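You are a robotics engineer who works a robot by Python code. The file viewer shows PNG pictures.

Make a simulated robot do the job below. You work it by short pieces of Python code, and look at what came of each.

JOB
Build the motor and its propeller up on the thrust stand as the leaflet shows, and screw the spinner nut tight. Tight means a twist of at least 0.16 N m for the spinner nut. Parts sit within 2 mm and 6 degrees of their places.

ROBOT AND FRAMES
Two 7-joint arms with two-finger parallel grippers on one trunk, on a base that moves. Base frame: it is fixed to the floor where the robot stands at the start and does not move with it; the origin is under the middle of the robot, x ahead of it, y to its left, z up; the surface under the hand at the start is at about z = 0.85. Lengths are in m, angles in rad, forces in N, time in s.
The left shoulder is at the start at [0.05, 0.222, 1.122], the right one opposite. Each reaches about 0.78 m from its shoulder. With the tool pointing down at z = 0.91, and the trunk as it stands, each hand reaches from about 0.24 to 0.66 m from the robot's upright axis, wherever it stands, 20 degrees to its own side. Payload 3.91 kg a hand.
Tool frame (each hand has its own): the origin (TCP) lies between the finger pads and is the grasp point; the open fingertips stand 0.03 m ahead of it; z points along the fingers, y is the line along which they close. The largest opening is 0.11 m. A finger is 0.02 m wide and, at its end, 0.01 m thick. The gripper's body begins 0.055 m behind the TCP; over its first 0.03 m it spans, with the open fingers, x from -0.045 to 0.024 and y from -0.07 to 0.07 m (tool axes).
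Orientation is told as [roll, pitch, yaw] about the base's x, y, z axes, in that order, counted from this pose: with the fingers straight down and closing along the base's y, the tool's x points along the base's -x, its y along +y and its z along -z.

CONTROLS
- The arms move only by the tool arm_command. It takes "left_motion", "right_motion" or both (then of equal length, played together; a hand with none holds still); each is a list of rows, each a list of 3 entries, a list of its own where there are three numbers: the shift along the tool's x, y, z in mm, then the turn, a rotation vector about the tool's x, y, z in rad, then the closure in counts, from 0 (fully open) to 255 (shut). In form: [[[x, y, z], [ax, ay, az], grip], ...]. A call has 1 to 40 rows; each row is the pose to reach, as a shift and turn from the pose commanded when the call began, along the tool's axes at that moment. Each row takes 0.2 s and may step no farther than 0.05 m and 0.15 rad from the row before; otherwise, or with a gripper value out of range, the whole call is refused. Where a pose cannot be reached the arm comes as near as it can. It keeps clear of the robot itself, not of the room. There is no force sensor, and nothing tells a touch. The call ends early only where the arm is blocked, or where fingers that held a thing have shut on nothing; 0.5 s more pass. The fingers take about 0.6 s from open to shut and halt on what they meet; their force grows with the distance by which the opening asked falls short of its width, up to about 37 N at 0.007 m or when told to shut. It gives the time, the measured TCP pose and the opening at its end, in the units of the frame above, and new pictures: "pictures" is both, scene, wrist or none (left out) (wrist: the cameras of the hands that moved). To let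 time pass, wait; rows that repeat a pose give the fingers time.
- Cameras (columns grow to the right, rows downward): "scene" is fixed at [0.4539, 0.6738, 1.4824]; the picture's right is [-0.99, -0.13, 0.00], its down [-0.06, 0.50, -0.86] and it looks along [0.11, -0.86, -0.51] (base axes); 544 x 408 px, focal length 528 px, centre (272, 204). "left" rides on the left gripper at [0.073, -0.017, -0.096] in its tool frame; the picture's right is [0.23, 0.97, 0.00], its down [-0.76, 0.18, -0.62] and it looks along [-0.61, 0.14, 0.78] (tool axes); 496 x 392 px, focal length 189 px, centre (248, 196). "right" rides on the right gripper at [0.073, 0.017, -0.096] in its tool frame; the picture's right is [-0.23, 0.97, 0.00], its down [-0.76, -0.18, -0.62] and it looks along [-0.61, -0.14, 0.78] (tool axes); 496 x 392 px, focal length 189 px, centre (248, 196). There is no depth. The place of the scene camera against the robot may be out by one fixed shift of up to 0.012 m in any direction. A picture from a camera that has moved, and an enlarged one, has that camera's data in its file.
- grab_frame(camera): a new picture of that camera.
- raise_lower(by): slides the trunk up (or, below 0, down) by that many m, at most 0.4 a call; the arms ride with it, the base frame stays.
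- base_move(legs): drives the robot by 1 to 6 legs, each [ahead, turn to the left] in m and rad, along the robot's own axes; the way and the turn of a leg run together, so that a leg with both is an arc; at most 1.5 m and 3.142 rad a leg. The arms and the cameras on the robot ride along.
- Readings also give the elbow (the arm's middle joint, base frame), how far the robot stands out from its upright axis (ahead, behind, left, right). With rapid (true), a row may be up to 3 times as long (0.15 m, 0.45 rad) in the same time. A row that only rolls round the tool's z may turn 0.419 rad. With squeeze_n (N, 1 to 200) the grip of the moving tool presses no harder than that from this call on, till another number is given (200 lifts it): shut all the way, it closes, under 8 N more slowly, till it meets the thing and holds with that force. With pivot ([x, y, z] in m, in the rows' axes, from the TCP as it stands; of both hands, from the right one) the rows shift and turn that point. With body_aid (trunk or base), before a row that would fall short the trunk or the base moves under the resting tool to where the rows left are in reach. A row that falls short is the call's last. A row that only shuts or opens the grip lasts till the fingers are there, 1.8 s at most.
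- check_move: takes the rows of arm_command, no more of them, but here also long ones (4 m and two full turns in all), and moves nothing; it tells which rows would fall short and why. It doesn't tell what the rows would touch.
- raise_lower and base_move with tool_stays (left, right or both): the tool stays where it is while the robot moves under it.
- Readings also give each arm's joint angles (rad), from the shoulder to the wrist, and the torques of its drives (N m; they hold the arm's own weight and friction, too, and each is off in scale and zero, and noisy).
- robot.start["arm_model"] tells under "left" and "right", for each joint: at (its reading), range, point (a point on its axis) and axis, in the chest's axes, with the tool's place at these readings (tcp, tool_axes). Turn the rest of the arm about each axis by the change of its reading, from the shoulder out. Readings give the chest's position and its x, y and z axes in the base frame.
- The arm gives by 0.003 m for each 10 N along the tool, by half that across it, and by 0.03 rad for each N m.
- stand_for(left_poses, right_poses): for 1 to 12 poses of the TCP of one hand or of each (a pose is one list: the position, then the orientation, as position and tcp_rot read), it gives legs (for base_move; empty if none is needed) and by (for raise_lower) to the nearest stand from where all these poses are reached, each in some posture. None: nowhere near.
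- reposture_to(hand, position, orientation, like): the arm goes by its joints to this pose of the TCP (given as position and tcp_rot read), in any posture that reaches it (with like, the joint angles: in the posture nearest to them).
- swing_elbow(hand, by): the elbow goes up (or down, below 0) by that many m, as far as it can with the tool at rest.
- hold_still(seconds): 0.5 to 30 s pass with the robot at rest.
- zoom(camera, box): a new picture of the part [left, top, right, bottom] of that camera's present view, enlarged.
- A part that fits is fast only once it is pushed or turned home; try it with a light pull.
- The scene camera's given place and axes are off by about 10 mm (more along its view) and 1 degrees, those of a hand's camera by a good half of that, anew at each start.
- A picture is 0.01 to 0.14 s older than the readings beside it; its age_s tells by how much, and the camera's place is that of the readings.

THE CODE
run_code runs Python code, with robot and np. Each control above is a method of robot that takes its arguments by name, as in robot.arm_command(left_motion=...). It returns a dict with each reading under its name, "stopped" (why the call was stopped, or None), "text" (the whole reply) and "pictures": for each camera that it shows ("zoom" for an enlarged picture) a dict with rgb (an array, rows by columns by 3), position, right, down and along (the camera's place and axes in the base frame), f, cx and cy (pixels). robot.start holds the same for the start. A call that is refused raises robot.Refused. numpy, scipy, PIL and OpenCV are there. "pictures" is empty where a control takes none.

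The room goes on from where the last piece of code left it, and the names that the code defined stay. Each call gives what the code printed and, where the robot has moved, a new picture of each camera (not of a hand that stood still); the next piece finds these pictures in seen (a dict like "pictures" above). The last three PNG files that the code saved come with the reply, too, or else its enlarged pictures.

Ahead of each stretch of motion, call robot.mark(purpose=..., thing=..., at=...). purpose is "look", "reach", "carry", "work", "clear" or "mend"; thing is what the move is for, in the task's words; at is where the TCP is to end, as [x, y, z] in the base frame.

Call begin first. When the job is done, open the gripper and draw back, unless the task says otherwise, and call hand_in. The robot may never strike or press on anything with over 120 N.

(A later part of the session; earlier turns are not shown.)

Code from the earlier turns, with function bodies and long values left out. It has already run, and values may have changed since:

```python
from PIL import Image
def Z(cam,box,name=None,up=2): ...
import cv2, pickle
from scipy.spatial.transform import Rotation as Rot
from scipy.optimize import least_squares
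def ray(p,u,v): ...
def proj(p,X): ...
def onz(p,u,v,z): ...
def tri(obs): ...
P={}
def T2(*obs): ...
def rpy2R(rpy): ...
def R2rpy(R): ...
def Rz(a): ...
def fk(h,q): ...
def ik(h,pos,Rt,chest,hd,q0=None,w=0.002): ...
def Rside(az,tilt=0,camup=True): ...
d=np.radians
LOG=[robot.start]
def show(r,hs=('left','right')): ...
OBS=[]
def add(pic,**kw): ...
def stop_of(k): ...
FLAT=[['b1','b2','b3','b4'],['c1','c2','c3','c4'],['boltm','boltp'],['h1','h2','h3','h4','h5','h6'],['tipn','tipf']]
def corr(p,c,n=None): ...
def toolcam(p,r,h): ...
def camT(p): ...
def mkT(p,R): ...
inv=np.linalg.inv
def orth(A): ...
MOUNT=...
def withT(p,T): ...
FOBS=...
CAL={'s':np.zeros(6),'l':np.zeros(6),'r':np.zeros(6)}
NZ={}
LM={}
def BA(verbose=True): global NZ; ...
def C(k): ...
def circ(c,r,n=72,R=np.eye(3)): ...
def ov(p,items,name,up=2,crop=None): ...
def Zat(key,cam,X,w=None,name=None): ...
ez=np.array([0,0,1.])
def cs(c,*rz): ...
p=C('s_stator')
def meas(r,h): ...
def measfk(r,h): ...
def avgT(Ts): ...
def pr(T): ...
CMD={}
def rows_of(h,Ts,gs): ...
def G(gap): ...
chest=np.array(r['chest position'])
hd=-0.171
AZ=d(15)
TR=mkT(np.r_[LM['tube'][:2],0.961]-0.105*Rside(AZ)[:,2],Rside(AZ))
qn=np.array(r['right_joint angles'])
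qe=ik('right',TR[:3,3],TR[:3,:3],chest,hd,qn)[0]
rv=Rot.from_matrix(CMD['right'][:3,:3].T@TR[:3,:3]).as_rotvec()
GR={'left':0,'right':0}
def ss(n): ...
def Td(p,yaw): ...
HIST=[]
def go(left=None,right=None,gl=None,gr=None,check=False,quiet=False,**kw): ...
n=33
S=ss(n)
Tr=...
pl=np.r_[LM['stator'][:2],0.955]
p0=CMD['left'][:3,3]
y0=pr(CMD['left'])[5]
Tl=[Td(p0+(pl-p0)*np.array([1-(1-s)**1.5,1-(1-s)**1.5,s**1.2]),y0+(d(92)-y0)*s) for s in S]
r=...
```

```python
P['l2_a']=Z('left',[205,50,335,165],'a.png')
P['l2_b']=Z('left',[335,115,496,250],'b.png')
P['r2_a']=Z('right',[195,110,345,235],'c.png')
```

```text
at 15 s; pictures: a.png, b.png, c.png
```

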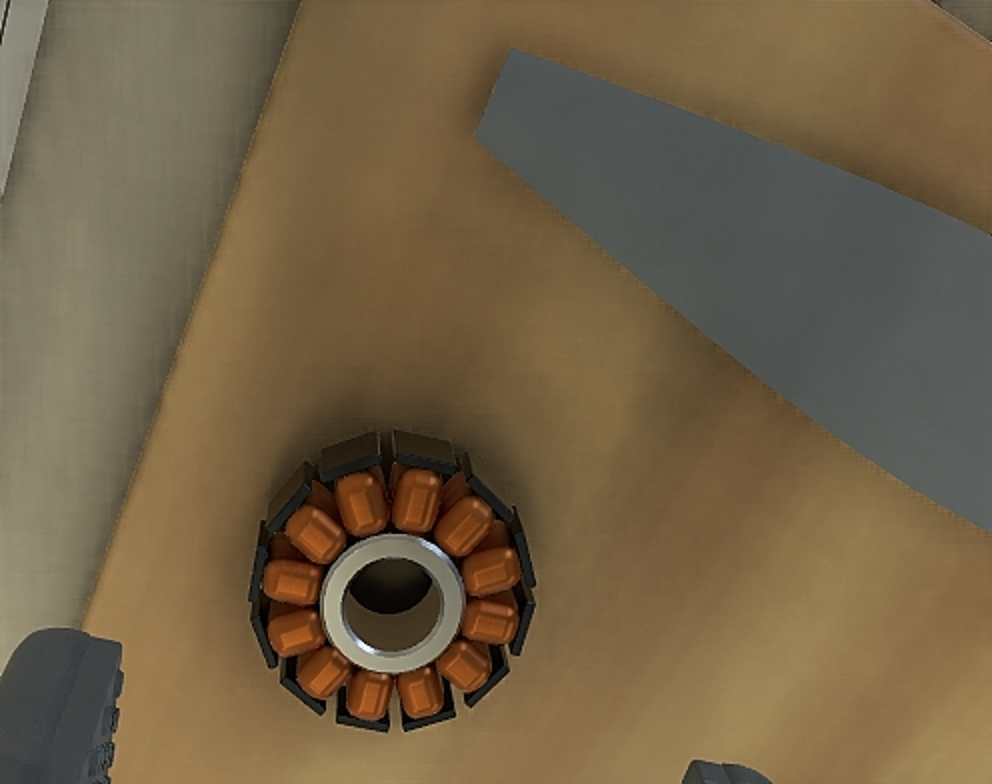

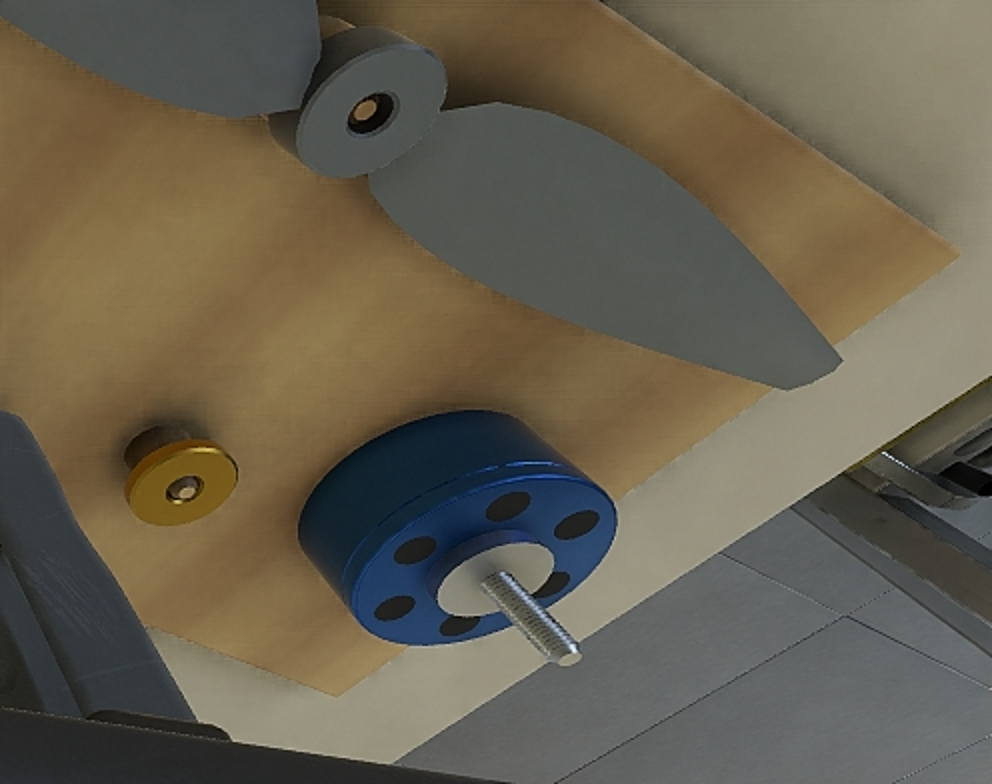

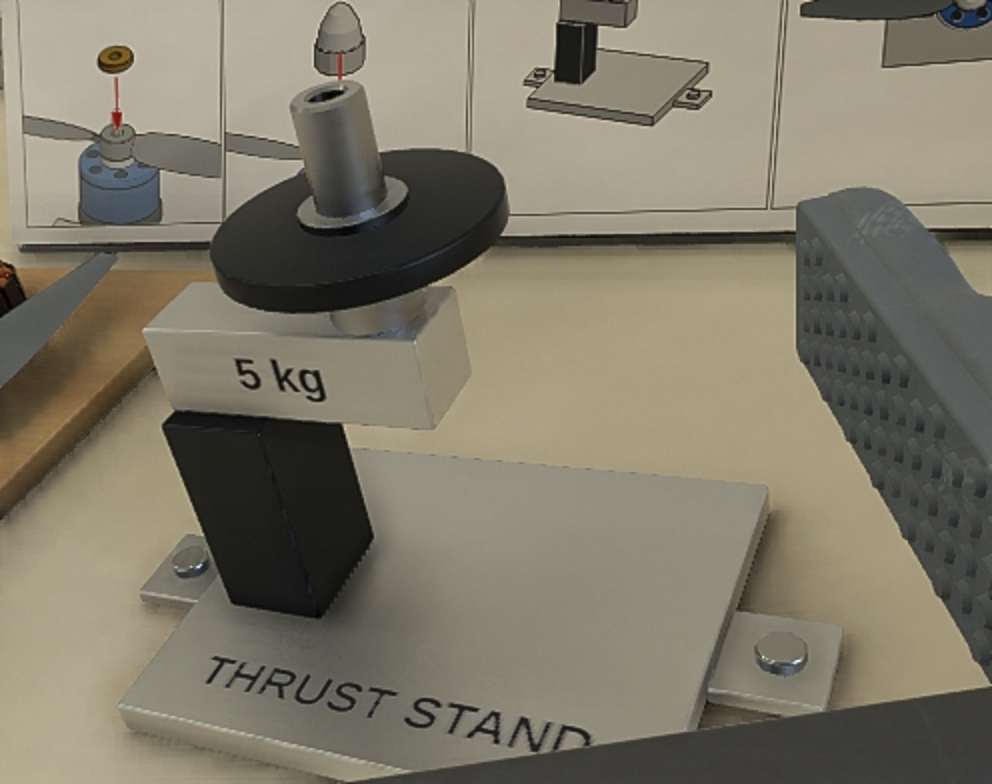

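```python
Z('right',[183,0,395,155],'a.png')
P['r2_b']=Z('right',[55,115,225,255],'b.png')
P['s2_a']=Z('scene',[40,265,140,345],'c.png')
```

```text
at 15 s; pictures: a.png, b.png, c.png
```

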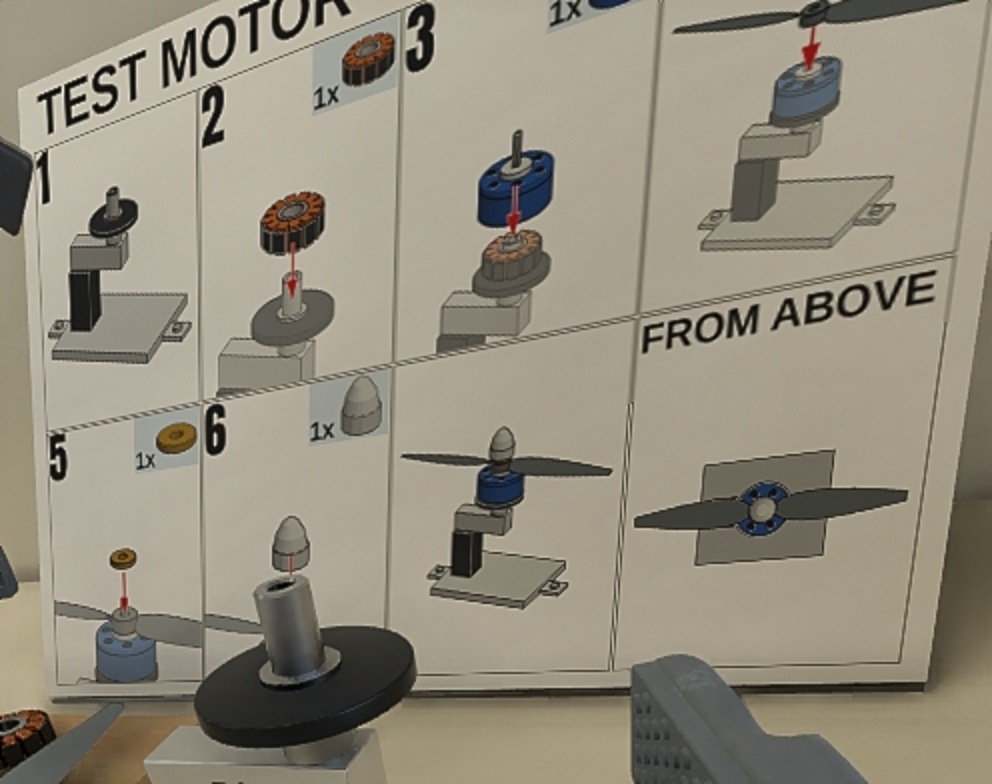

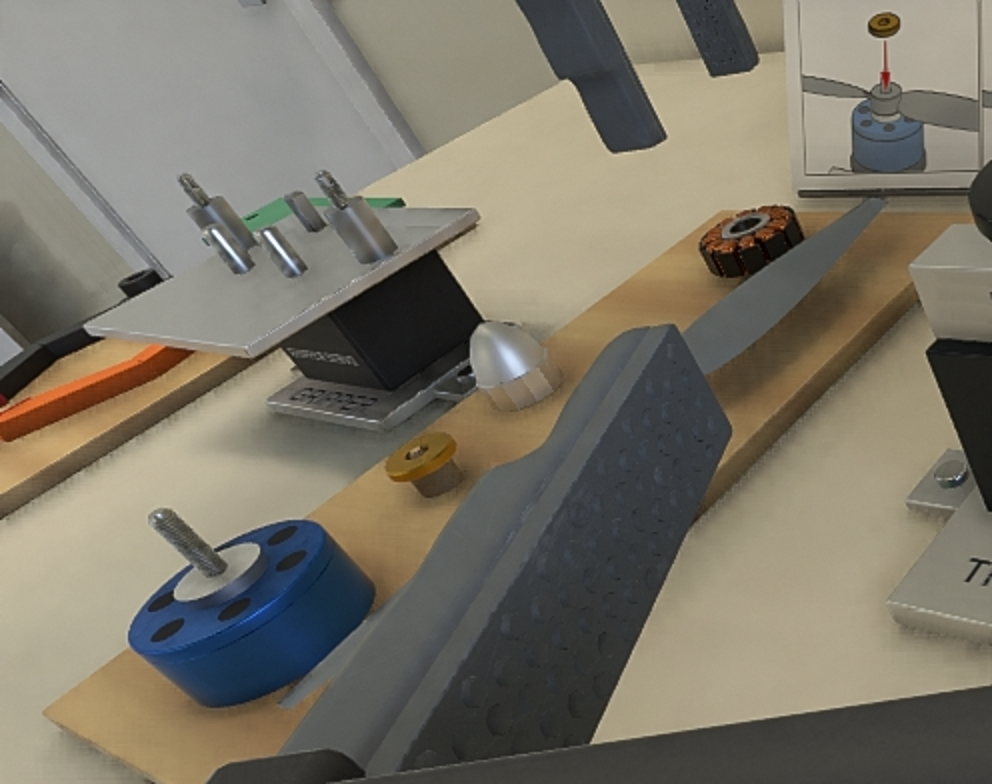

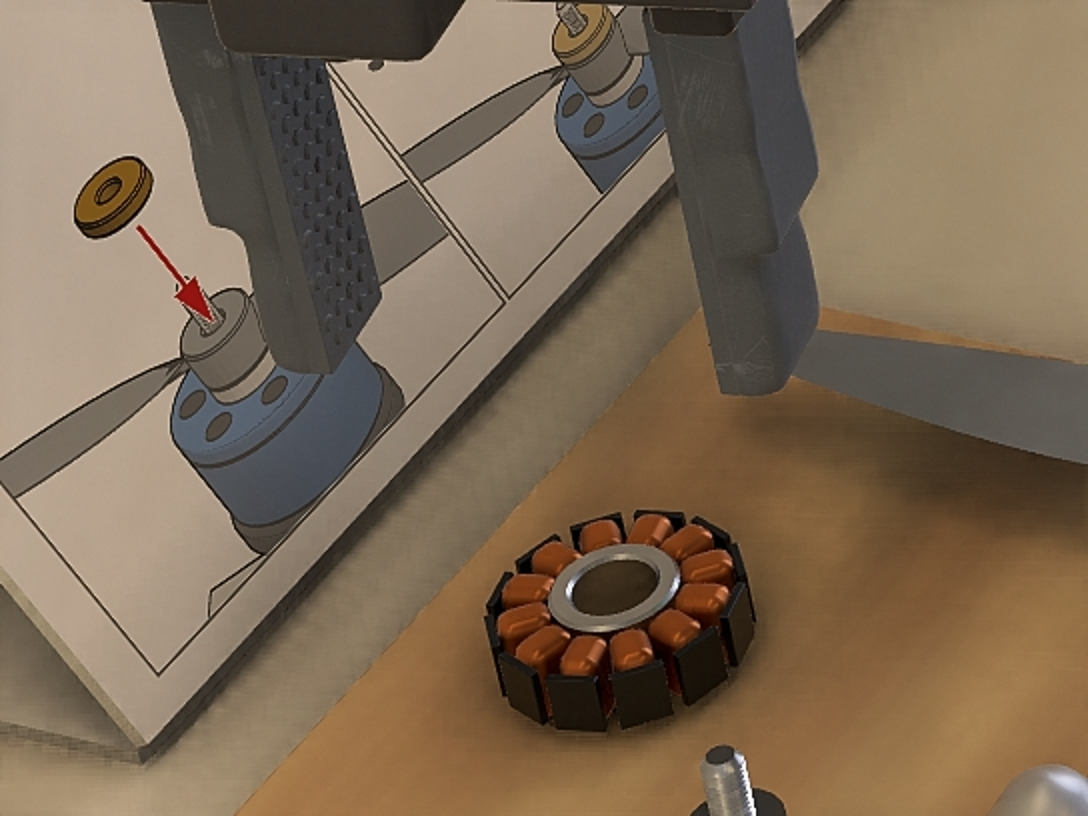

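```python
import warnings;warnings.filterwarnings('ignore')
add('l2_a',stator=(393,603),tipf=(494,92))
add('l2_b',hub=(373,112),washer=(184,489),b1=(960,255),b2=(338,696),boss=(496,579),h6=(508,506),h1=(577,524),h5=(415,550),h4=(394,608),shaft=(569,659))
add('r2_a',tube=(325,94),beam=(143,330),beam2=(193,283),boltp=(189,557),boltm=(781,649),c4=(769,486),c2=(118,706))
add('r2_b',stator=(745,224),washer=(419,452),b2=(43,712),gp1=(247,347),gp2=(476,209),h6=(234,609),h1=(167,631),h5=(291,561),h4=(284,535),shaft=(158,515),tipf=(877,199))
add('s2_a',stator=(615,587),post=(720,755))
add('s_bell',shaft=(537,257),boss=(550,419),h1=(727,467),h2=(600,571),h3=(424,551),h4=(378,428),h6=(677,347))
OBS[:]=[o for o in OBS if not(o[0]=='s_board' and o[1] in('post','stator','boss','h1','h2','h3','h4','h6')) and not (o[0]=='l1_board' and o[1]=='gp1')]
TCP={}
def setstop(st,r,h,pic):
    if st not in TCP: TCP[st]=avgT([meas(r,h),measfk(r,h),camT(pic)@inv(MOUNT[h[0]])])
    for k in P:
        if k[0]!='s' and stop_of(k)==st: P[k]=withT(P[k],TCP[st]@MOUNT[h[0]])
setstop('l0',LOG[0],'left',P['l_0']);setstop('r0',LOG[0],'right',P['r_stand'])
setstop('l1',LOG[2],'left',P['l1_board']);setstop('r1',LOG[2],'right',P['r1_stand'])
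setstop('l2',r,'left',P['l2_a']);setstop('r2',r,'right',P['r2_a'])
XOBS=[('s2_a','l2',-1,-1,.0622,332,374),('s2_a','l2',1,-1,.0622,382,298),('s2_a','l2',-1,1,.0622,721,394)]
def BA(verbose=True):
    global NZ,FG
    names=sorted({o[1] for o in OBS if sum(1 for b in OBS if b[1]==o[1])>1})
    stops=sorted({stop_of(o[0]) for o in OBS if o[0][0]!='s'}|{o[1] for o in XOBS})
    X0=[LM[n] if n in LM else tri([(P[k],u,v) for k,m,u,v in OBS if m==n])[0] for n in names]
    x0=np.r_[CAL['s'],CAL['l'],CAL['r'],0.01,0.03,0,np.zeros(6*len(stops)),np.ravel(X0)]
    def un(x):
        return dict(s=x[:6],l=x[6:12],r=x[12:18]),x[18:21],dict(zip(stops,x[21:21+6*len(stops)].reshape(-1,6))),dict(zip(names,x[21+6*len(stops):].reshape(-1,3)))
    ob=[o for o in OBS if o[1] in names]
    def f(x):
        c,fg,nz,X=un(x);res=[]
        C={k:corr(P[k],c[k[0]],None if k[0]=='s' else nz[stop_of(k)]) for k in {o[0] for o in ob+XOBS}}
        for k,n,u,v in ob: res+=list((proj(C[k],X[n])-[u,v])/0.7)
        for k,st,sx,sy,g,u,v in XOBS:
            res+=list((proj(C[k],(tcpT(st,nz[st])@[sx*fg[0],sy*(g/2+fg[2]),fg[1],1])[:3])-[u/2,v/2])/1.0)
        for k,sx,sy,g,u,v in FOBS:
            res+=list((proj(corr(withT(P[k],MOUNT[k[0]]),c[k[0]]),[sx*fg[0],sy*(g/2+fg[2]),fg[1]])-[u/2,v/2])/1.0)
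        res+=[(fg[0]-.01)/.001,(fg[1]-.03)/.002,fg[2]/.0005]
        for k,s in (('s',1),('l',.5),('r',.5)): res+=list(c[k][:3]/(.008*s))+list(c[k][3:]/(.012*s))
        for n in nz.values(): res+=list(n[:3]/.0004)+list(n[3:]/.001)
        for g in FLAT:
            z=np.array([X[n][2] for n in g if n in X]);res+=list((z-z.mean())/.0003)
        return np.array(res)
    s=least_squares(f,x0,loss='soft_l1',f_scale=2,x_scale=0.001)
    c,FG,NZ,X=un(s.x);CAL.update(c);LM.update(X)
    sd=np.sqrt(np.diag(np.linalg.inv(s.jac.T@s.jac)));cs_,_,_,Xs=un(sd)
    al=ob+XOBS+FOBS
    e=s.fun[:2*len(al)].reshape(-1,2)*.7
    print('rms px',np.sqrt((e**2).mean()),'fing',FG,[ (o[0],o[1],b.round(1)) for o,b in zip(al,e) if np.abs(b).max()>1.5])
    for k in c: print(k,c[k],cs_[k])
    if verbose:
        for n in names:
            if verbose is True or n in verbose: print(n,X[n],Xs[n])
        for k in NZ: print(k,NZ[k])
def tcpT(st,n=None):
    n=NZ.get(st,np.zeros(6)) if n is None else n
    Tc=TCP[st]@MOUNT[st[0]]
    return mkT(Tc[:3,3]+n[:3],Rot.from_rotvec(n[3:]).as_matrix()@Tc[:3,:3])@inv(MOUNT[st[0]])
BA(['b1','b3','boss','shaft','hub','stator','tube','washer','tipn','tipf','gp1','gp2','post'])
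print(pr(tcpT('l2')),pr(CMD['left']))
```

```text
rms px 4.459446488044927 fing [0.0098 0.0294 0.0007] [('r_board', 'b1', array([1.9, 0.7])), ('l_0', 'h5', array([1.7, 0.1])), ('r1_board2', 'h5', array([1.9, 0.5])), ('l2_b', 'h6', array([32.9,  8.6])), ('l2_b', 'h1', array([-14.5,  29.4])), ('l2_b', 'h5', array([ 42. , -21.5])), ('l2_b', 'h4', array([  9.2, -28.9]))]
s [-0.0009  0.008  -0.0116  0.0137  0.0037  0.0113] [0.0014 0.0017 0.0013 0.0017 0.0015 0.0012]
l [-0.0056  0.0041 -0.0004 -0.0019 -0.0037  0.0129] [0.0002 0.0004 0.0005 0.0013 0.0011 0.0012]
r [ 0.0035  0.0016 -0.001   0.0079 -0.0005 -0.0039] [0.0002 0.0004 0.0006 0.0012 0.0009 0.0013]
b1 [0.5573 0.0172 0.858 ] [0.0005 0.0004 0.0006]
b3 [0.8791 0.107  0.858 ] [0.0006 0.0005 0.0006]
boss [0.6181 0.0966 0.8864] [0.0004 0.0004 0.0006]
gp1 [0.6967 0.1595 0.9085] [0.0005 0.0005 0.0007]
gp2 [0.7913 0.1423 0.9089] [0.0005 0.0005 0.0007]
hub [0.7097 0.0176 0.8806] [0.0004 0.0003 0.0005]
post [0.7572 0.1589 0.943 ] [0.0005 0.0005 0.0008]
shaft [0.6181 0.0967 0.9081] [0.0004 0.0004 0.0006]
stator [0.8291 0.0549 0.8733] [0.0004 0.0004 0.0005]
tipf [ 0.8346 -0.0062  0.8762] [0.0004 0.0004 0.0006]
tipn [0.5852 0.0419 0.8764] [0.0005 0.0004 0.0006]
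tube [ 0.6803 -0.1586  0.9703] [0.0004 0.0003 0.0005]
washer [0.6849 0.0989 0.8727] [0.0004 0.0004 0.0006]
l0 [ 0.0001 -0.      0.     -0.0001 -0.0003  0.0001]
l1 [ 0.0001 -0.0002  0.     -0.0002 -0.0001 -0.0004]
l2 [-0.      0.      0.0001 -0.0001 -0.0001  0.001 ]
r0 [-0.0002 -0.0002  0.0003  0.0002 -0.     -0.0004]
r1 [-0.0001  0.0001 -0.0002  0.0002  0.0005 -0.0009]
r2 [ 0.0002  0.0002 -0.0003 -0.0014 -0.0001  0.0006]
[ 0.8307  0.0553  0.954   0.0024 -0.0021  1.6037] [0.8317 0.0554 0.955  0.     0.     1.6057]
at 15 s; pictures: none, as the robot has not moved
```

```python
mp={'h6':'h5','h1':'h6','h5':'h4','h4':'h3'}
OBS[:]=[(k,mp.get(n,n) if k=='l2_b' else n,u,v) for k,n,u,v in OBS]
BA(['b1','b3','boss','shaft','hub','stator','tube','washer','tipn','tipf','gp1','gp2','post'])
print(pr(tcpT('l2')),pr(CMD['left']))
def fing(T,g):
    out=[]
    for sy in (-1,1):
        for s in np.linspace(-1,1,9): out.append((T@[s*.01,sy*(g/2+FG[2]),FG[1],1])[:3])
        for sx in (-1,1):
            for z in np.linspace(0,.03,7): out.append((T@[sx*.01,sy*(g/2+FG[2]),FG[1]-z,1])[:3])
    return np.array(out)
ov(C('s2_a'),cs(LM['stator'],(6.6,-.7),(10.3,-.5),(20.5,-1),(20.5,-13),(20.5,-15))+[fing(tcpT('l2'),.0622)],'a.png')
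ov(C('r2_a'),cs(LM['tube'],(6.25,-.7),(2.7,0),(9.7,-19),(27,-21),(27,-25.5)),'b.png')
ov(C('l2_a'),cs(LM['stator'],(6.6,-.7),(10.3,-.5),(20.5,-1),(20.5,-13),(6.6,-14))+[fing(tcpT('l2'),.0622)],'c.png')
```

```text
rms px 0.43929803710219556 fing [0.0098 0.0295 0.0006] [('r_board', 'b1', array([1.9, 0.8]))]
s [-0.001   0.0079 -0.0114  0.0137  0.0036  0.0108] [0.0014 0.0017 0.0013 0.0016 0.0015 0.0012]
l [-0.0055  0.004  -0.0002 -0.0021 -0.004   0.0126] [0.0002 0.0004 0.0005 0.0013 0.0011 0.0012]
r [ 0.0035  0.0014 -0.0009  0.0072 -0.0005 -0.0042] [0.0002 0.0004 0.0006 0.0012 0.0009 0.0013]
b1 [0.5575 0.0172 0.8578] [0.0005 0.0004 0.0006]
b3 [0.8791 0.107  0.8579] [0.0006 0.0005 0.0006]
boss [0.6182 0.0965 0.8863] [0.0004 0.0004 0.0006]
gp1 [0.6967 0.1594 0.9084] [0.0005 0.0005 0.0006]
gp2 [0.7913 0.1422 0.9088] [0.0005 0.0005 0.0007]
hub [0.7098 0.0176 0.8804] [0.0004 0.0003 0.0005]
post [0.7573 0.1588 0.9429] [0.0005 0.0005 0.0007]
shaft [0.6182 0.0966 0.908 ] [0.0004 0.0004 0.0006]
stator [0.8291 0.0549 0.8732] [0.0004 0.0004 0.0005]
tipf [ 0.8346 -0.0062  0.8761] [0.0004 0.0003 0.0006]
tipn [0.5853 0.0418 0.8763] [0.0005 0.0004 0.0006]
tube [ 0.6804 -0.1586  0.9703] [0.0004 0.0003 0.0005]
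washer [0.685  0.0989 0.8725] [0.0004 0.0004 0.0006]
l0 [ 0.0001  0.      0.     -0.     -0.0003  0.0001]
l1 [ 0.0001 -0.0001  0.     -0.0002 -0.     -0.0002]
l2 [ 0.     -0.      0.0001 -0.     -0.0003  0.0009]
r0 [-0.0003 -0.0002  0.0003  0.0002  0.0001 -0.0006]
r1 [-0.0001  0.0001 -0.0002  0.0001  0.0004 -0.0005]
r2 [ 0.0002  0.0002 -0.0003 -0.0013 -0.0001  0.0005]
[ 0.8307  0.0552  0.954   0.0022 -0.0021  1.6036] [0.8317 0.0554 0.955  0.     0.     1.6057]
at 15 s; pictures: a.png, b.png, c.png
```

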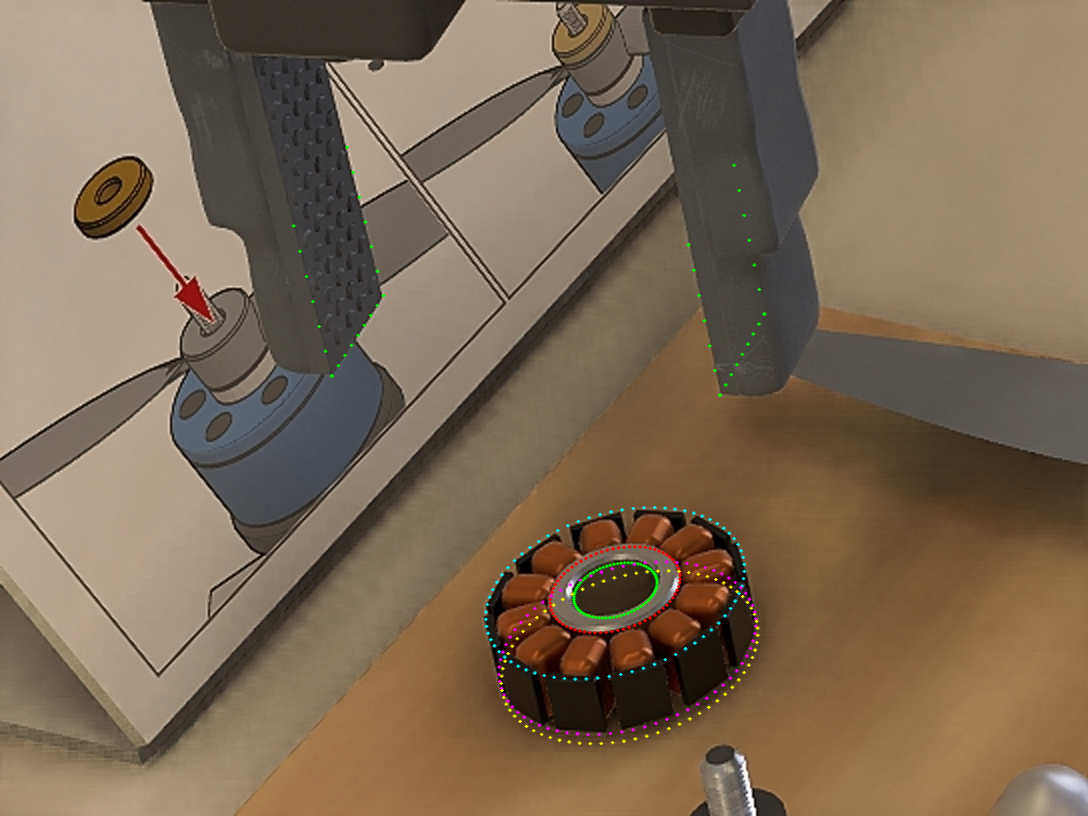

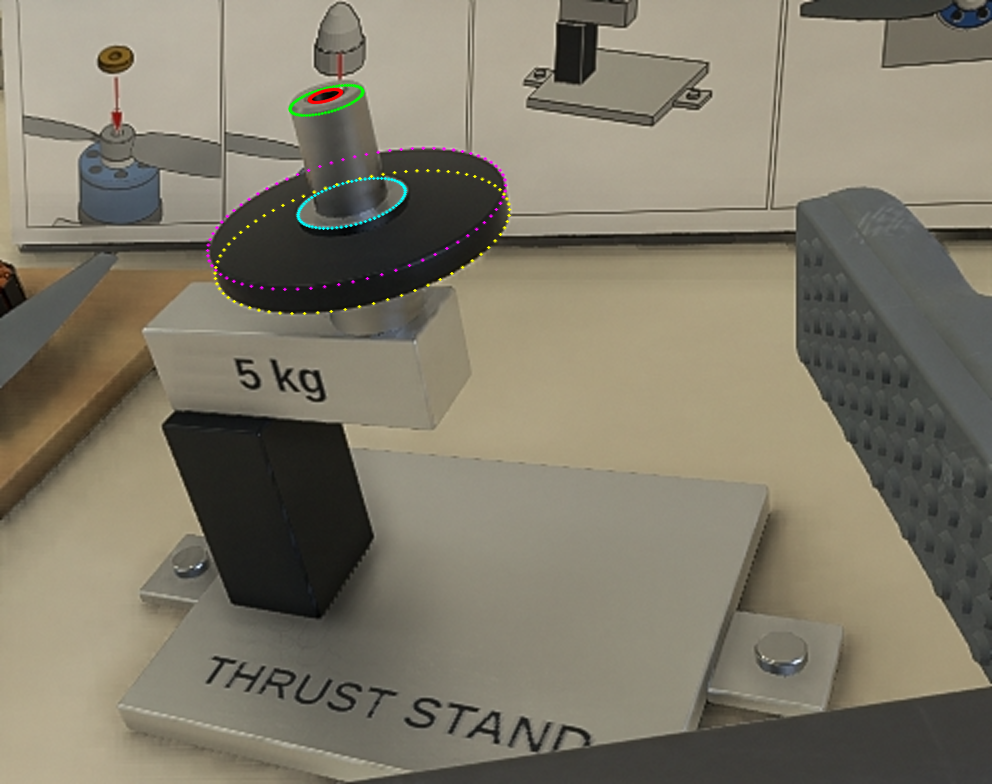

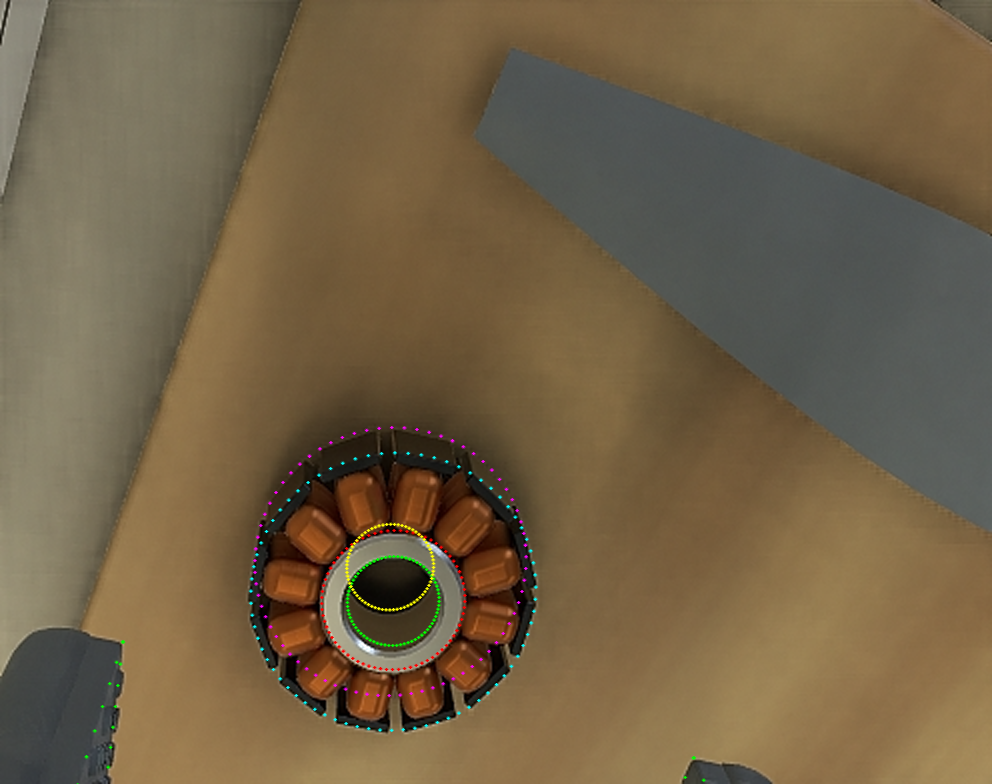

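```python
CMD['left']=tcpT('l2');CMD['right']=tcpT('r2')
def line(h,T,n,T0=None,lin=False):
    T0=CMD[h] if T0 is None else T0
    rv=Rot.from_matrix(T0[:3,:3].T@T[:3,:3]).as_rotvec()
    return [mkT(T0[:3,3]+(T[:3,3]-T0[:3,3])*s,T0[:3,:3]@Rot.from_rotvec(rv*s).as_matrix()) for s in (np.linspace(0,1,n+1)[1:] if lin else ss(n))]
Tg=Td(np.r_[LM['stator'][:2],0.8903],d(92))
robot.mark(purpose='reach',thing='stator',at=Tg[:3,3].tolist())
Ts=line('left',Tg,6)+[Tg]
r=go(Ts,gl=[GR['left']]*3+[G(.052)]*3+[255])
def LZ(st,X,w=82,name='a.png',sub='a'):
    k=st+'_'+sub;h='left' if st[0]=='l' else 'right'
    Zat(k,h,X,w);setstop(st,LOG[-1],h,P[k]);return C(k)
STA=((6.6,-.7),(10.3,-.5),(20.5,-1),(20.5,-13))
p=LZ('l3',LM['stator'],110)
ov(p,cs(LM['stator'],*STA)+[fing(tcpT('l3'),r['left_finger_gap'])],'a.png')
p=Zat('s3_a','scene',LM['stator'])
ov(p,cs(LM['stator'],*STA)+[fing(tcpT('l3'),r['left_finger_gap'])],'b.png')
```

```text
stopped: None t 17.3 chest [0.2167, -0.0183, 1.1923]
left [0.8295, 0.0546, 0.8921] [-0.004, 0.006, 1.61] gap 0.0411 
   q [1.552, 0.276, -2.058, 0.813, -1.23, 1.201, -0.881] 
   tq [17.06, 0.0, 4.67, -2.38, -0.05, 0.0, 0.02] elbow [0.5984, 0.206, 1.1767]
left cmd [0.8291 0.0549 0.8903 0.     0.     1.6057] fk [ 0.8301  0.0554  0.8913 -0.0042  0.0044  1.6107]
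at 17 s; pictures: scene, left, a.png, b.png
```

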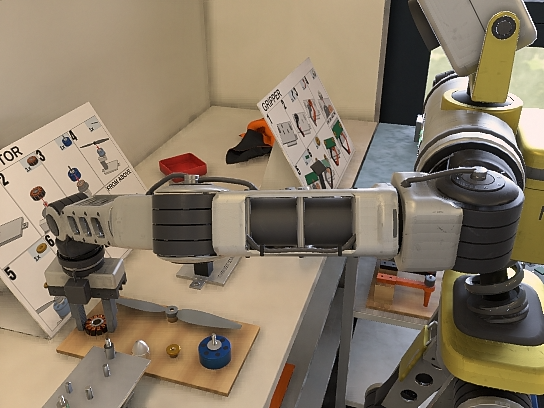

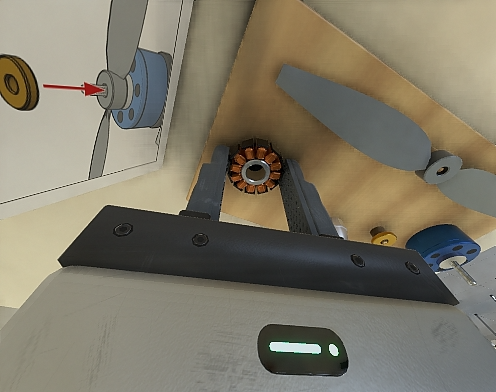

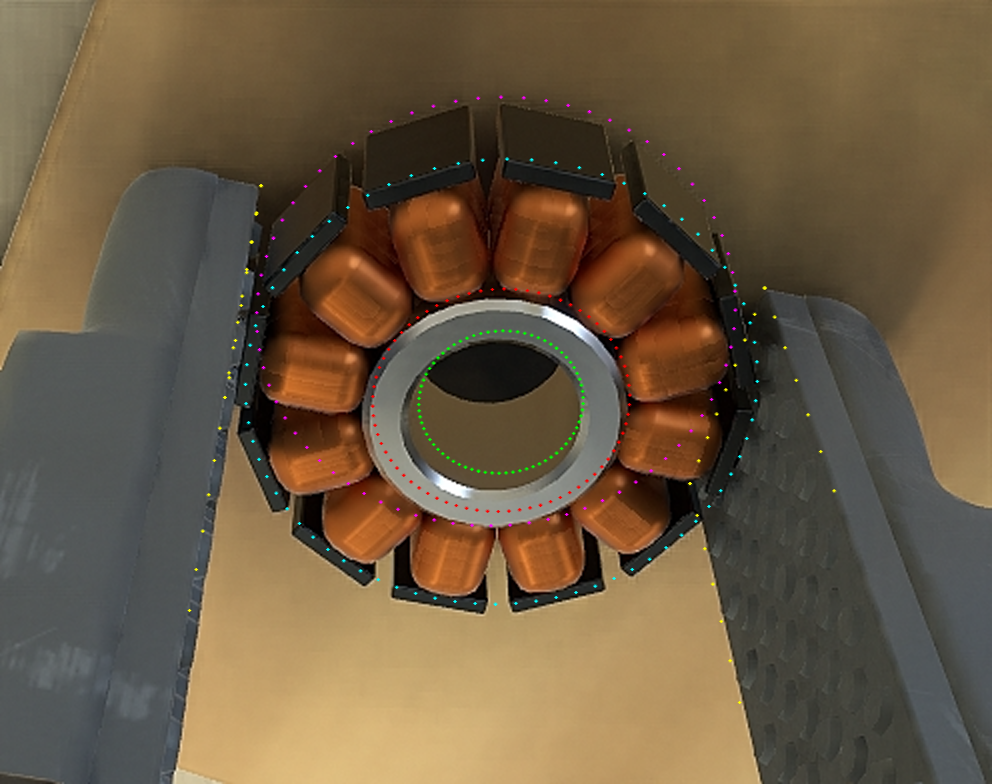

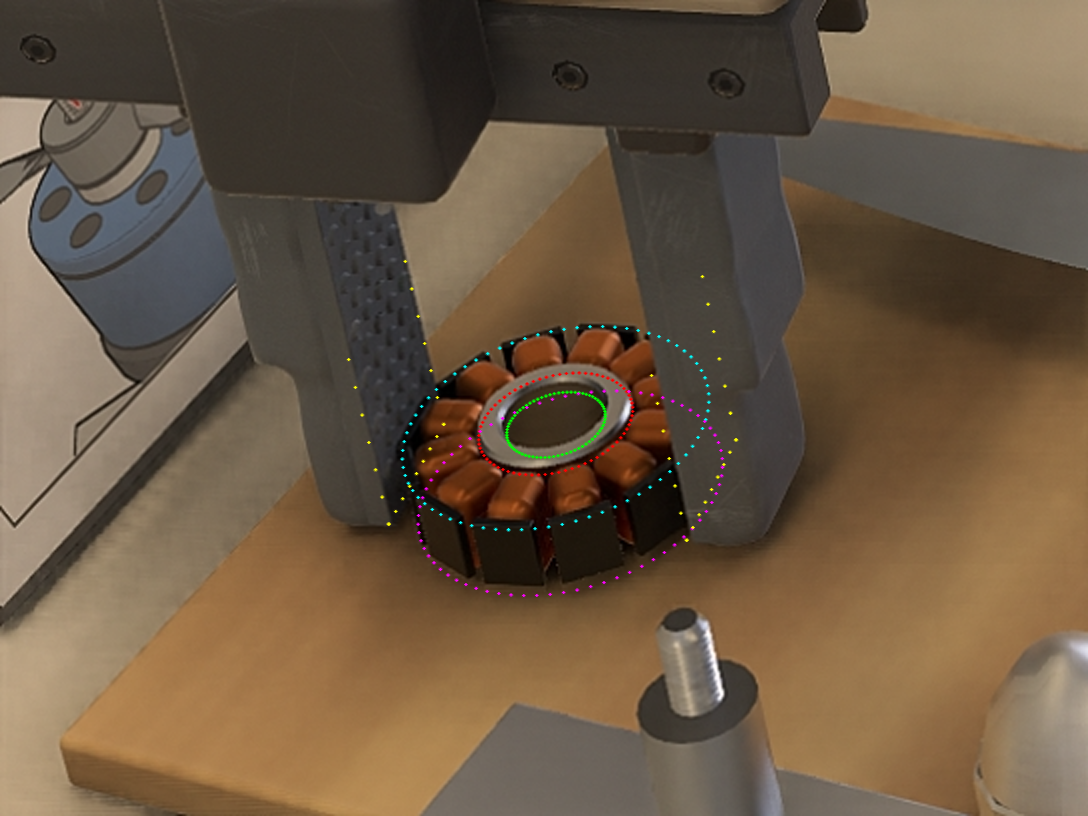

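```python
from math import comb
YAW=d(92)
def arc(p1,yaw,z0,z1,n,p0=None,y0=None,ta=0.12,tb=0.9):
    p0=CMD['left'][:3,3] if p0 is None else np.array(p0);y0=YAW if y0 is None else y0;p1=np.array(p1)
    cp=np.array([p0,[p0[0],p0[1],(p0[2]+2*z0)/3],[p0[0],p0[1],z0],[p1[0],p1[1],z1],[p1[0],p1[1],(p1[2]+2*z1)/3],p1])
    t=np.linspace(0,1,400);B=sum(comb(5,i)*((1-t)**(5-i)*t**i)[:,None]*cp[i] for i in range(6))
    w=np.clip((t-ta)/(tb-ta),0,1);Y=y0+(yaw-y0)*(w-0.5*np.sin(2*np.pi*w)/(2*np.pi))
    L=np.r_[0,np.cumsum(np.hypot(np.linalg.norm(np.diff(B,axis=0),axis=1),np.diff(Y)*.3))];L/=L[-1]
    return [Td([np.interp(s,L,B[:,k]) for k in range(3)],np.interp(s,L,Y)) for s in ss(n)]
AX=LM['tube'][:2].copy()
p1=np.r_[AX,1.009]
Ts=arc(p1,YAW,1.02,1.06,15)
print(np.array([T[:3,3] for T in Ts]))
if go(Ts,check=True):
    robot.mark(purpose='carry',thing='stator',at=p1.tolist())
    r=go(Ts)
    TUBE=((6.25,-.7),(9.7,-19),(27,-21))
    X=LM['tube']+ez*.008
    LZ('l4',X,110);LZ('r4',X,100);Zat('s4_a','scene',X,70)
    c=(tcpT('l4')@[0,0,.0172,1])[:3]
    for k,nm in (('l4_a','a.png'),('r4_a','b.png'),('s4_a','c.png')): ov(C(k),[np.vstack(cs(c,*STA)),np.vstack(cs(LM['tube'],*TUBE))],nm)
```

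```text
[[ 0.8291  0.0549  0.9002]
 [ 0.8289  0.0546  0.9125]
 [ 0.8279  0.0531  0.9291]
 [ 0.8242  0.0479  0.9504]
 [ 0.8152  0.0348  0.9735]
 [ 0.8002  0.0134  0.9938]
 [ 0.7814 -0.0137  1.01  ]
 [ 0.7608 -0.0431  1.0221]
 [ 0.7404 -0.0724  1.0305]
 [ 0.7216 -0.0994  1.0356]
 [ 0.7056 -0.1224  1.0372]
 [ 0.6929 -0.1406  1.0355]
 [ 0.6841 -0.1532  1.0293]
 [ 0.6807 -0.1581  1.0189]
 [ 0.6804 -0.1586  1.009 ]]
every row is in reach
stopped: None t 20.7 chest [0.2167, -0.0184, 1.1927]
left [0.6814, -0.1588, 1.0084] [-0.004, 0.006, 1.61] gap 0.0411 
   q [1.847, -0.07, -1.986, 1.141, -1.127, 1.306, -0.265] 
   tq [14.57, 1.28, 5.25, -2.9, -0.14, -0.09, 0.06] elbow [0.5782, 0.1048, 1.2653]
left cmd [ 0.6804 -0.1586  1.009   0.      0.      1.6057] fk [ 0.6819 -0.1588  1.0103 -0.0028  0.006   1.6108]
at 21 s; pictures: scene, left, a.png, b.png, c.png
```

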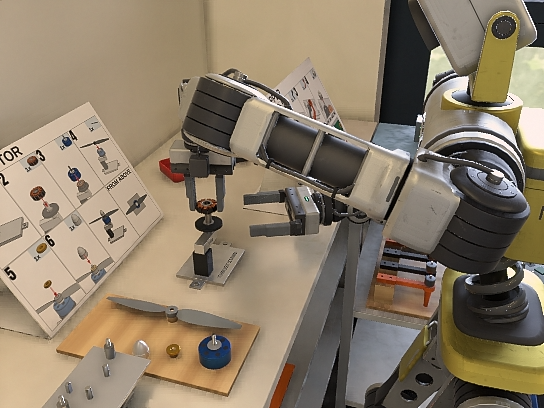

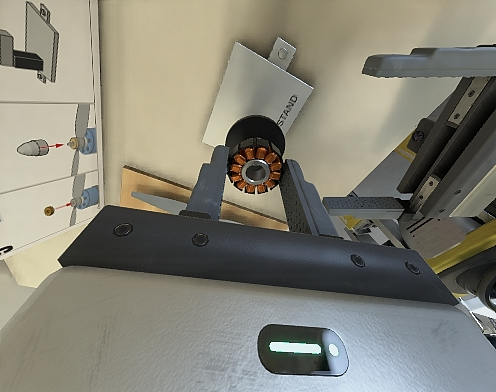

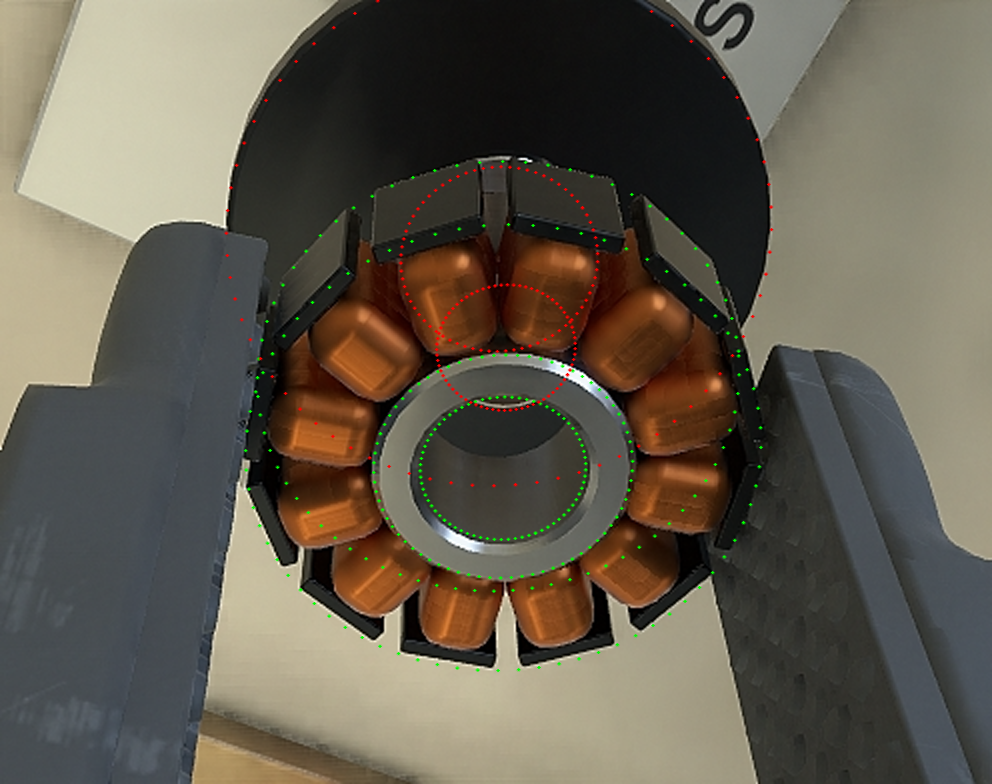

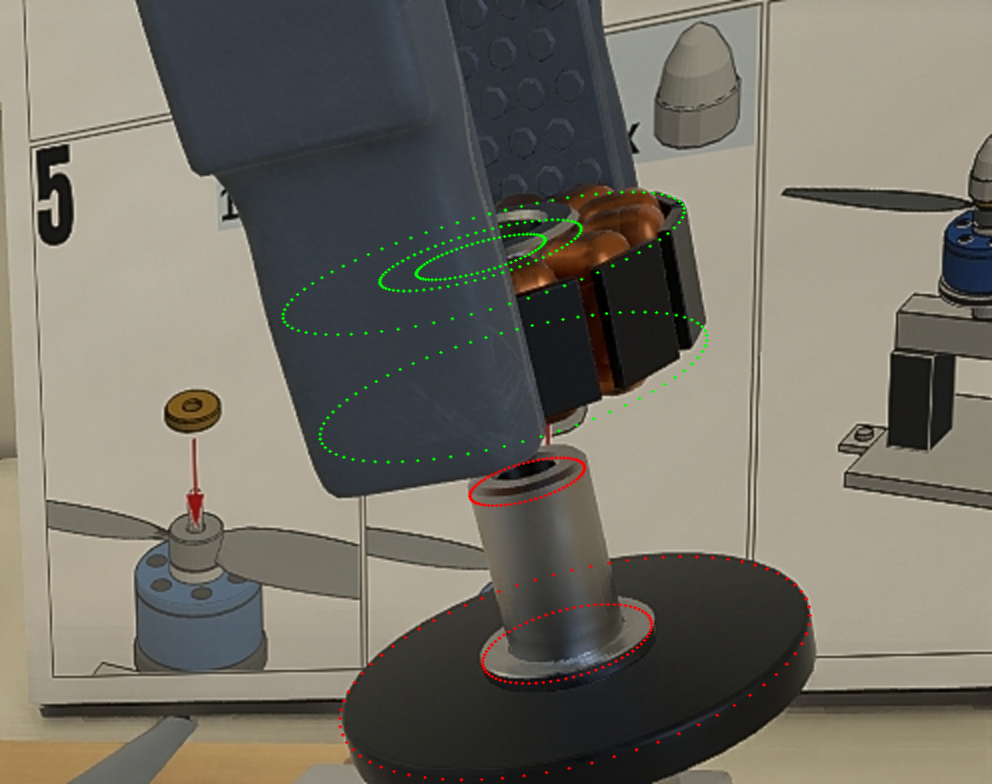

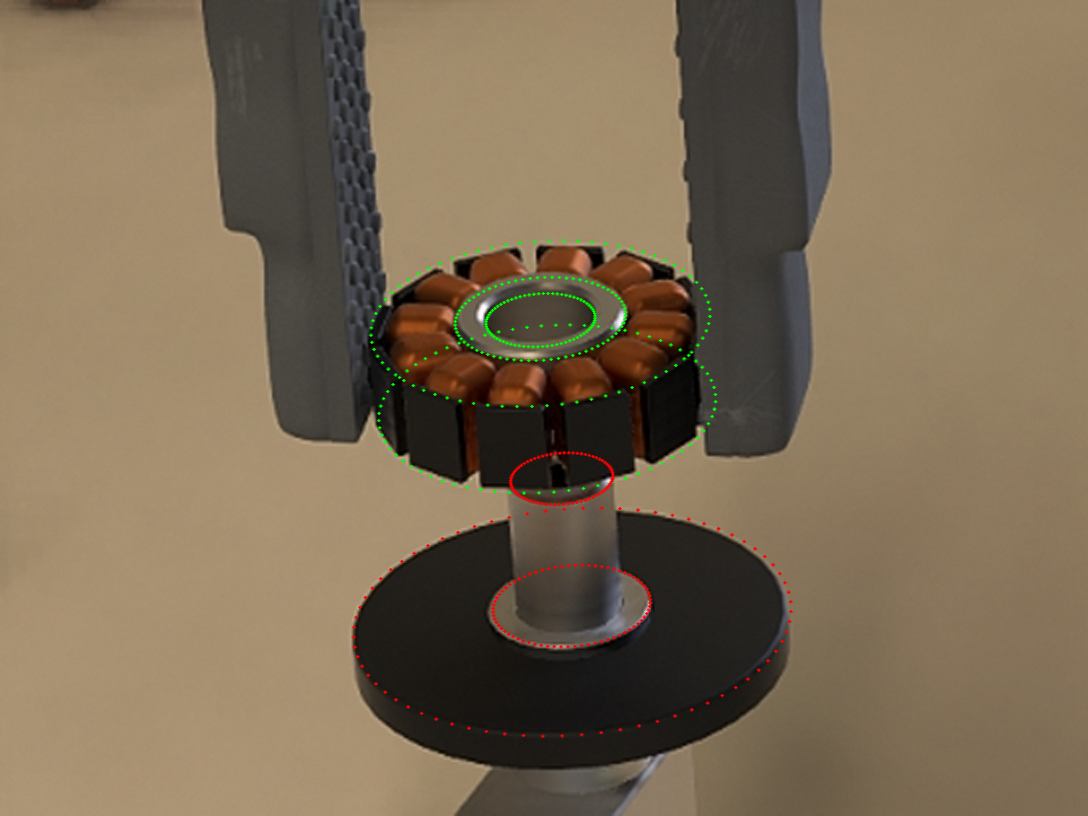

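```python
from scipy.ndimage import gaussian_filter, map_coordinates
from scipy.optimize import minimize
def grads(p,s=1.0):
    im=np.sqrt(p['rgb'].astype(float)+4)*16
    return [np.stack([gaussian_filter(im[...,c],s,order=o) for c in range(3)],-1) for o in ((0,1),(1,0))]
def score(g,uv,nr,cap=12):
    c=[uv[:,1]-.5,uv[:,0]-.5]
    e=np.sqrt(sum((map_coordinates(g[0][...,k],c,order=1)*nr[:,0]+map_coordinates(g[1][...,k],c,order=1)*nr[:,1])**2 for k in range(3)))
    return np.mean(e/(e+cap))
def mpts(p,c,model):
    # model: ('c',r,z,part) part in all/near/far ; ('s',r,z0,z1,side) silhouettes
    U=[];N=[];c=np.array(c)
    v=p['position']-c;az=np.arctan2(v[1],v[0])
    for m in model:
        if m[0]=='c':
            a,b={'all':(-180,180),'near':(-85,85),'far':(95,265)}.get(m[3],m[3]) if isinstance(m[3],str) else m[3]
            t=az+d(np.linspace(a,b,max(12,int((b-a)/360*(40+m[1]*4)))))
            X=c+np.c_[m[1]*np.cos(t),m[1]*np.sin(t),m[2]+0*t]/1000;Tn=np.c_[-np.sin(t),np.cos(t),0*t]
        else:
            X=[]
            for sg in (m[4] if len(m)>4 else (-1,1)):
                t=az+sg*np.arccos(m[1]/1000/np.hypot(*v[:2]))
                X+=[c+np.array([m[1]*np.cos(t),m[1]*np.sin(t),z])/1000 for z in np.linspace(m[2],m[3],20)]
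            X=np.array(X);Tn=np.tile(ez,(len(X),1))
        u=proj(p,X);t2=proj(p,X+1e-4*Tn)-u;t2/=np.linalg.norm(t2,axis=1)[:,None]
        U.append(u);N.append(np.c_[-t2[:,1],t2[:,0]])
    return np.vstack(U),np.vstack(N)
def fit2d(p,c,model,rng=6):
    g=grads(p);U,N=mpts(p,c,model)
    best=max(((score(g,U+[a,b],N),a,b) for a in range(-rng,rng+1) for b in range(-rng,rng+1)))
    x=np.array(best[1:],float)
    s=minimize(lambda x:-score(g,U+x,N),x,method='Nelder-Mead',options=dict(initial_simplex=[x,x+[.5,0],x+[0,.5]],xatol=.02))
    q=dict(p);q['cx']=p['cx']+s.x[0];q['cy']=p['cy']+s.x[1]
    print('  2d shift px',s.x.round(2),'score',round(-s.fun,3))
    return q
def fit3d(pm,c,rng=8):
    obs=[]
    for p,m in pm:
        q=fit2d(p,c,m,rng);obs.append((p,*proj(q,c)))
    X,e=tri(obs);print('  tri res mm',np.round(np.array(e)*1000,2));return X
def ovm(p,items,name,up=2):
    im=cv2.resize(p['rgb'],None,fx=up,fy=up,interpolation=cv2.INTER_CUBIC)
    cols=[(0,255,0),(255,0,0),(0,255,255),(255,0,255),(255,255,0)]
    for i,(c,m) in enumerate(items):
        for u,v in mpts(p,c,m)[0]*up-.5: cv2.circle(im,(int(round(u*16)),int(round(v*16))),16,cols[i%5],-1,cv2.LINE_AA,4)
    Image.fromarray(im).save(name)
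MS=[('s',6.3,-16,-4),('c',9.8,-19.1,'near'),('c',27,-25.5,'near'),('c',27,-21,(95,150)),('c',27,-21,(210,265))]
ps=fit2d(C('s4_a'),LM['tube'],MS);pr_=fit2d(C('r4_a'),LM['tube'],MS);pl_=fit2d(C('l4_a'),LM['tube'],[('c',27,-25.5,'near')])
MR=[('c',10.4,-.7,'all'),('c',7.3,0,'all')]
X=fit3d([(ps,MR),(pl_,MR)],c)
print('stator top',X,'offset mm',(X-LM['tube'])*1000,'in tool',inv(tcpT('l4'))@np.r_[X,1])
for p,nm in ((pl_,'a.png'),(pr_,'b.png'),(ps,'c.png')): ovm(p,[(X,MR+[('s',20.8,-13,-1.5),('c',10.4,-15,'near')]),(LM['tube'],MS)],nm)
```

```text
2d shift px [-1.13  1.16] score 0.746
  2d shift px [ 0.2  -2.24] score 0.579
  2d shift px [ 0.11 -4.04] score 0.455
  2d shift px [ 0.3  -2.98] score 0.627
  2d shift px [-1.    5.14] score 0.628
  tri res mm [0.16 0.16]
stator top [ 0.6815 -0.1587  0.9934] offset mm [ 1.151  -0.0917 23.0687] in tool [-0.0003  0.      0.0162  1.    ]
at 21 s; pictures: a.png, b.png, c.png
```

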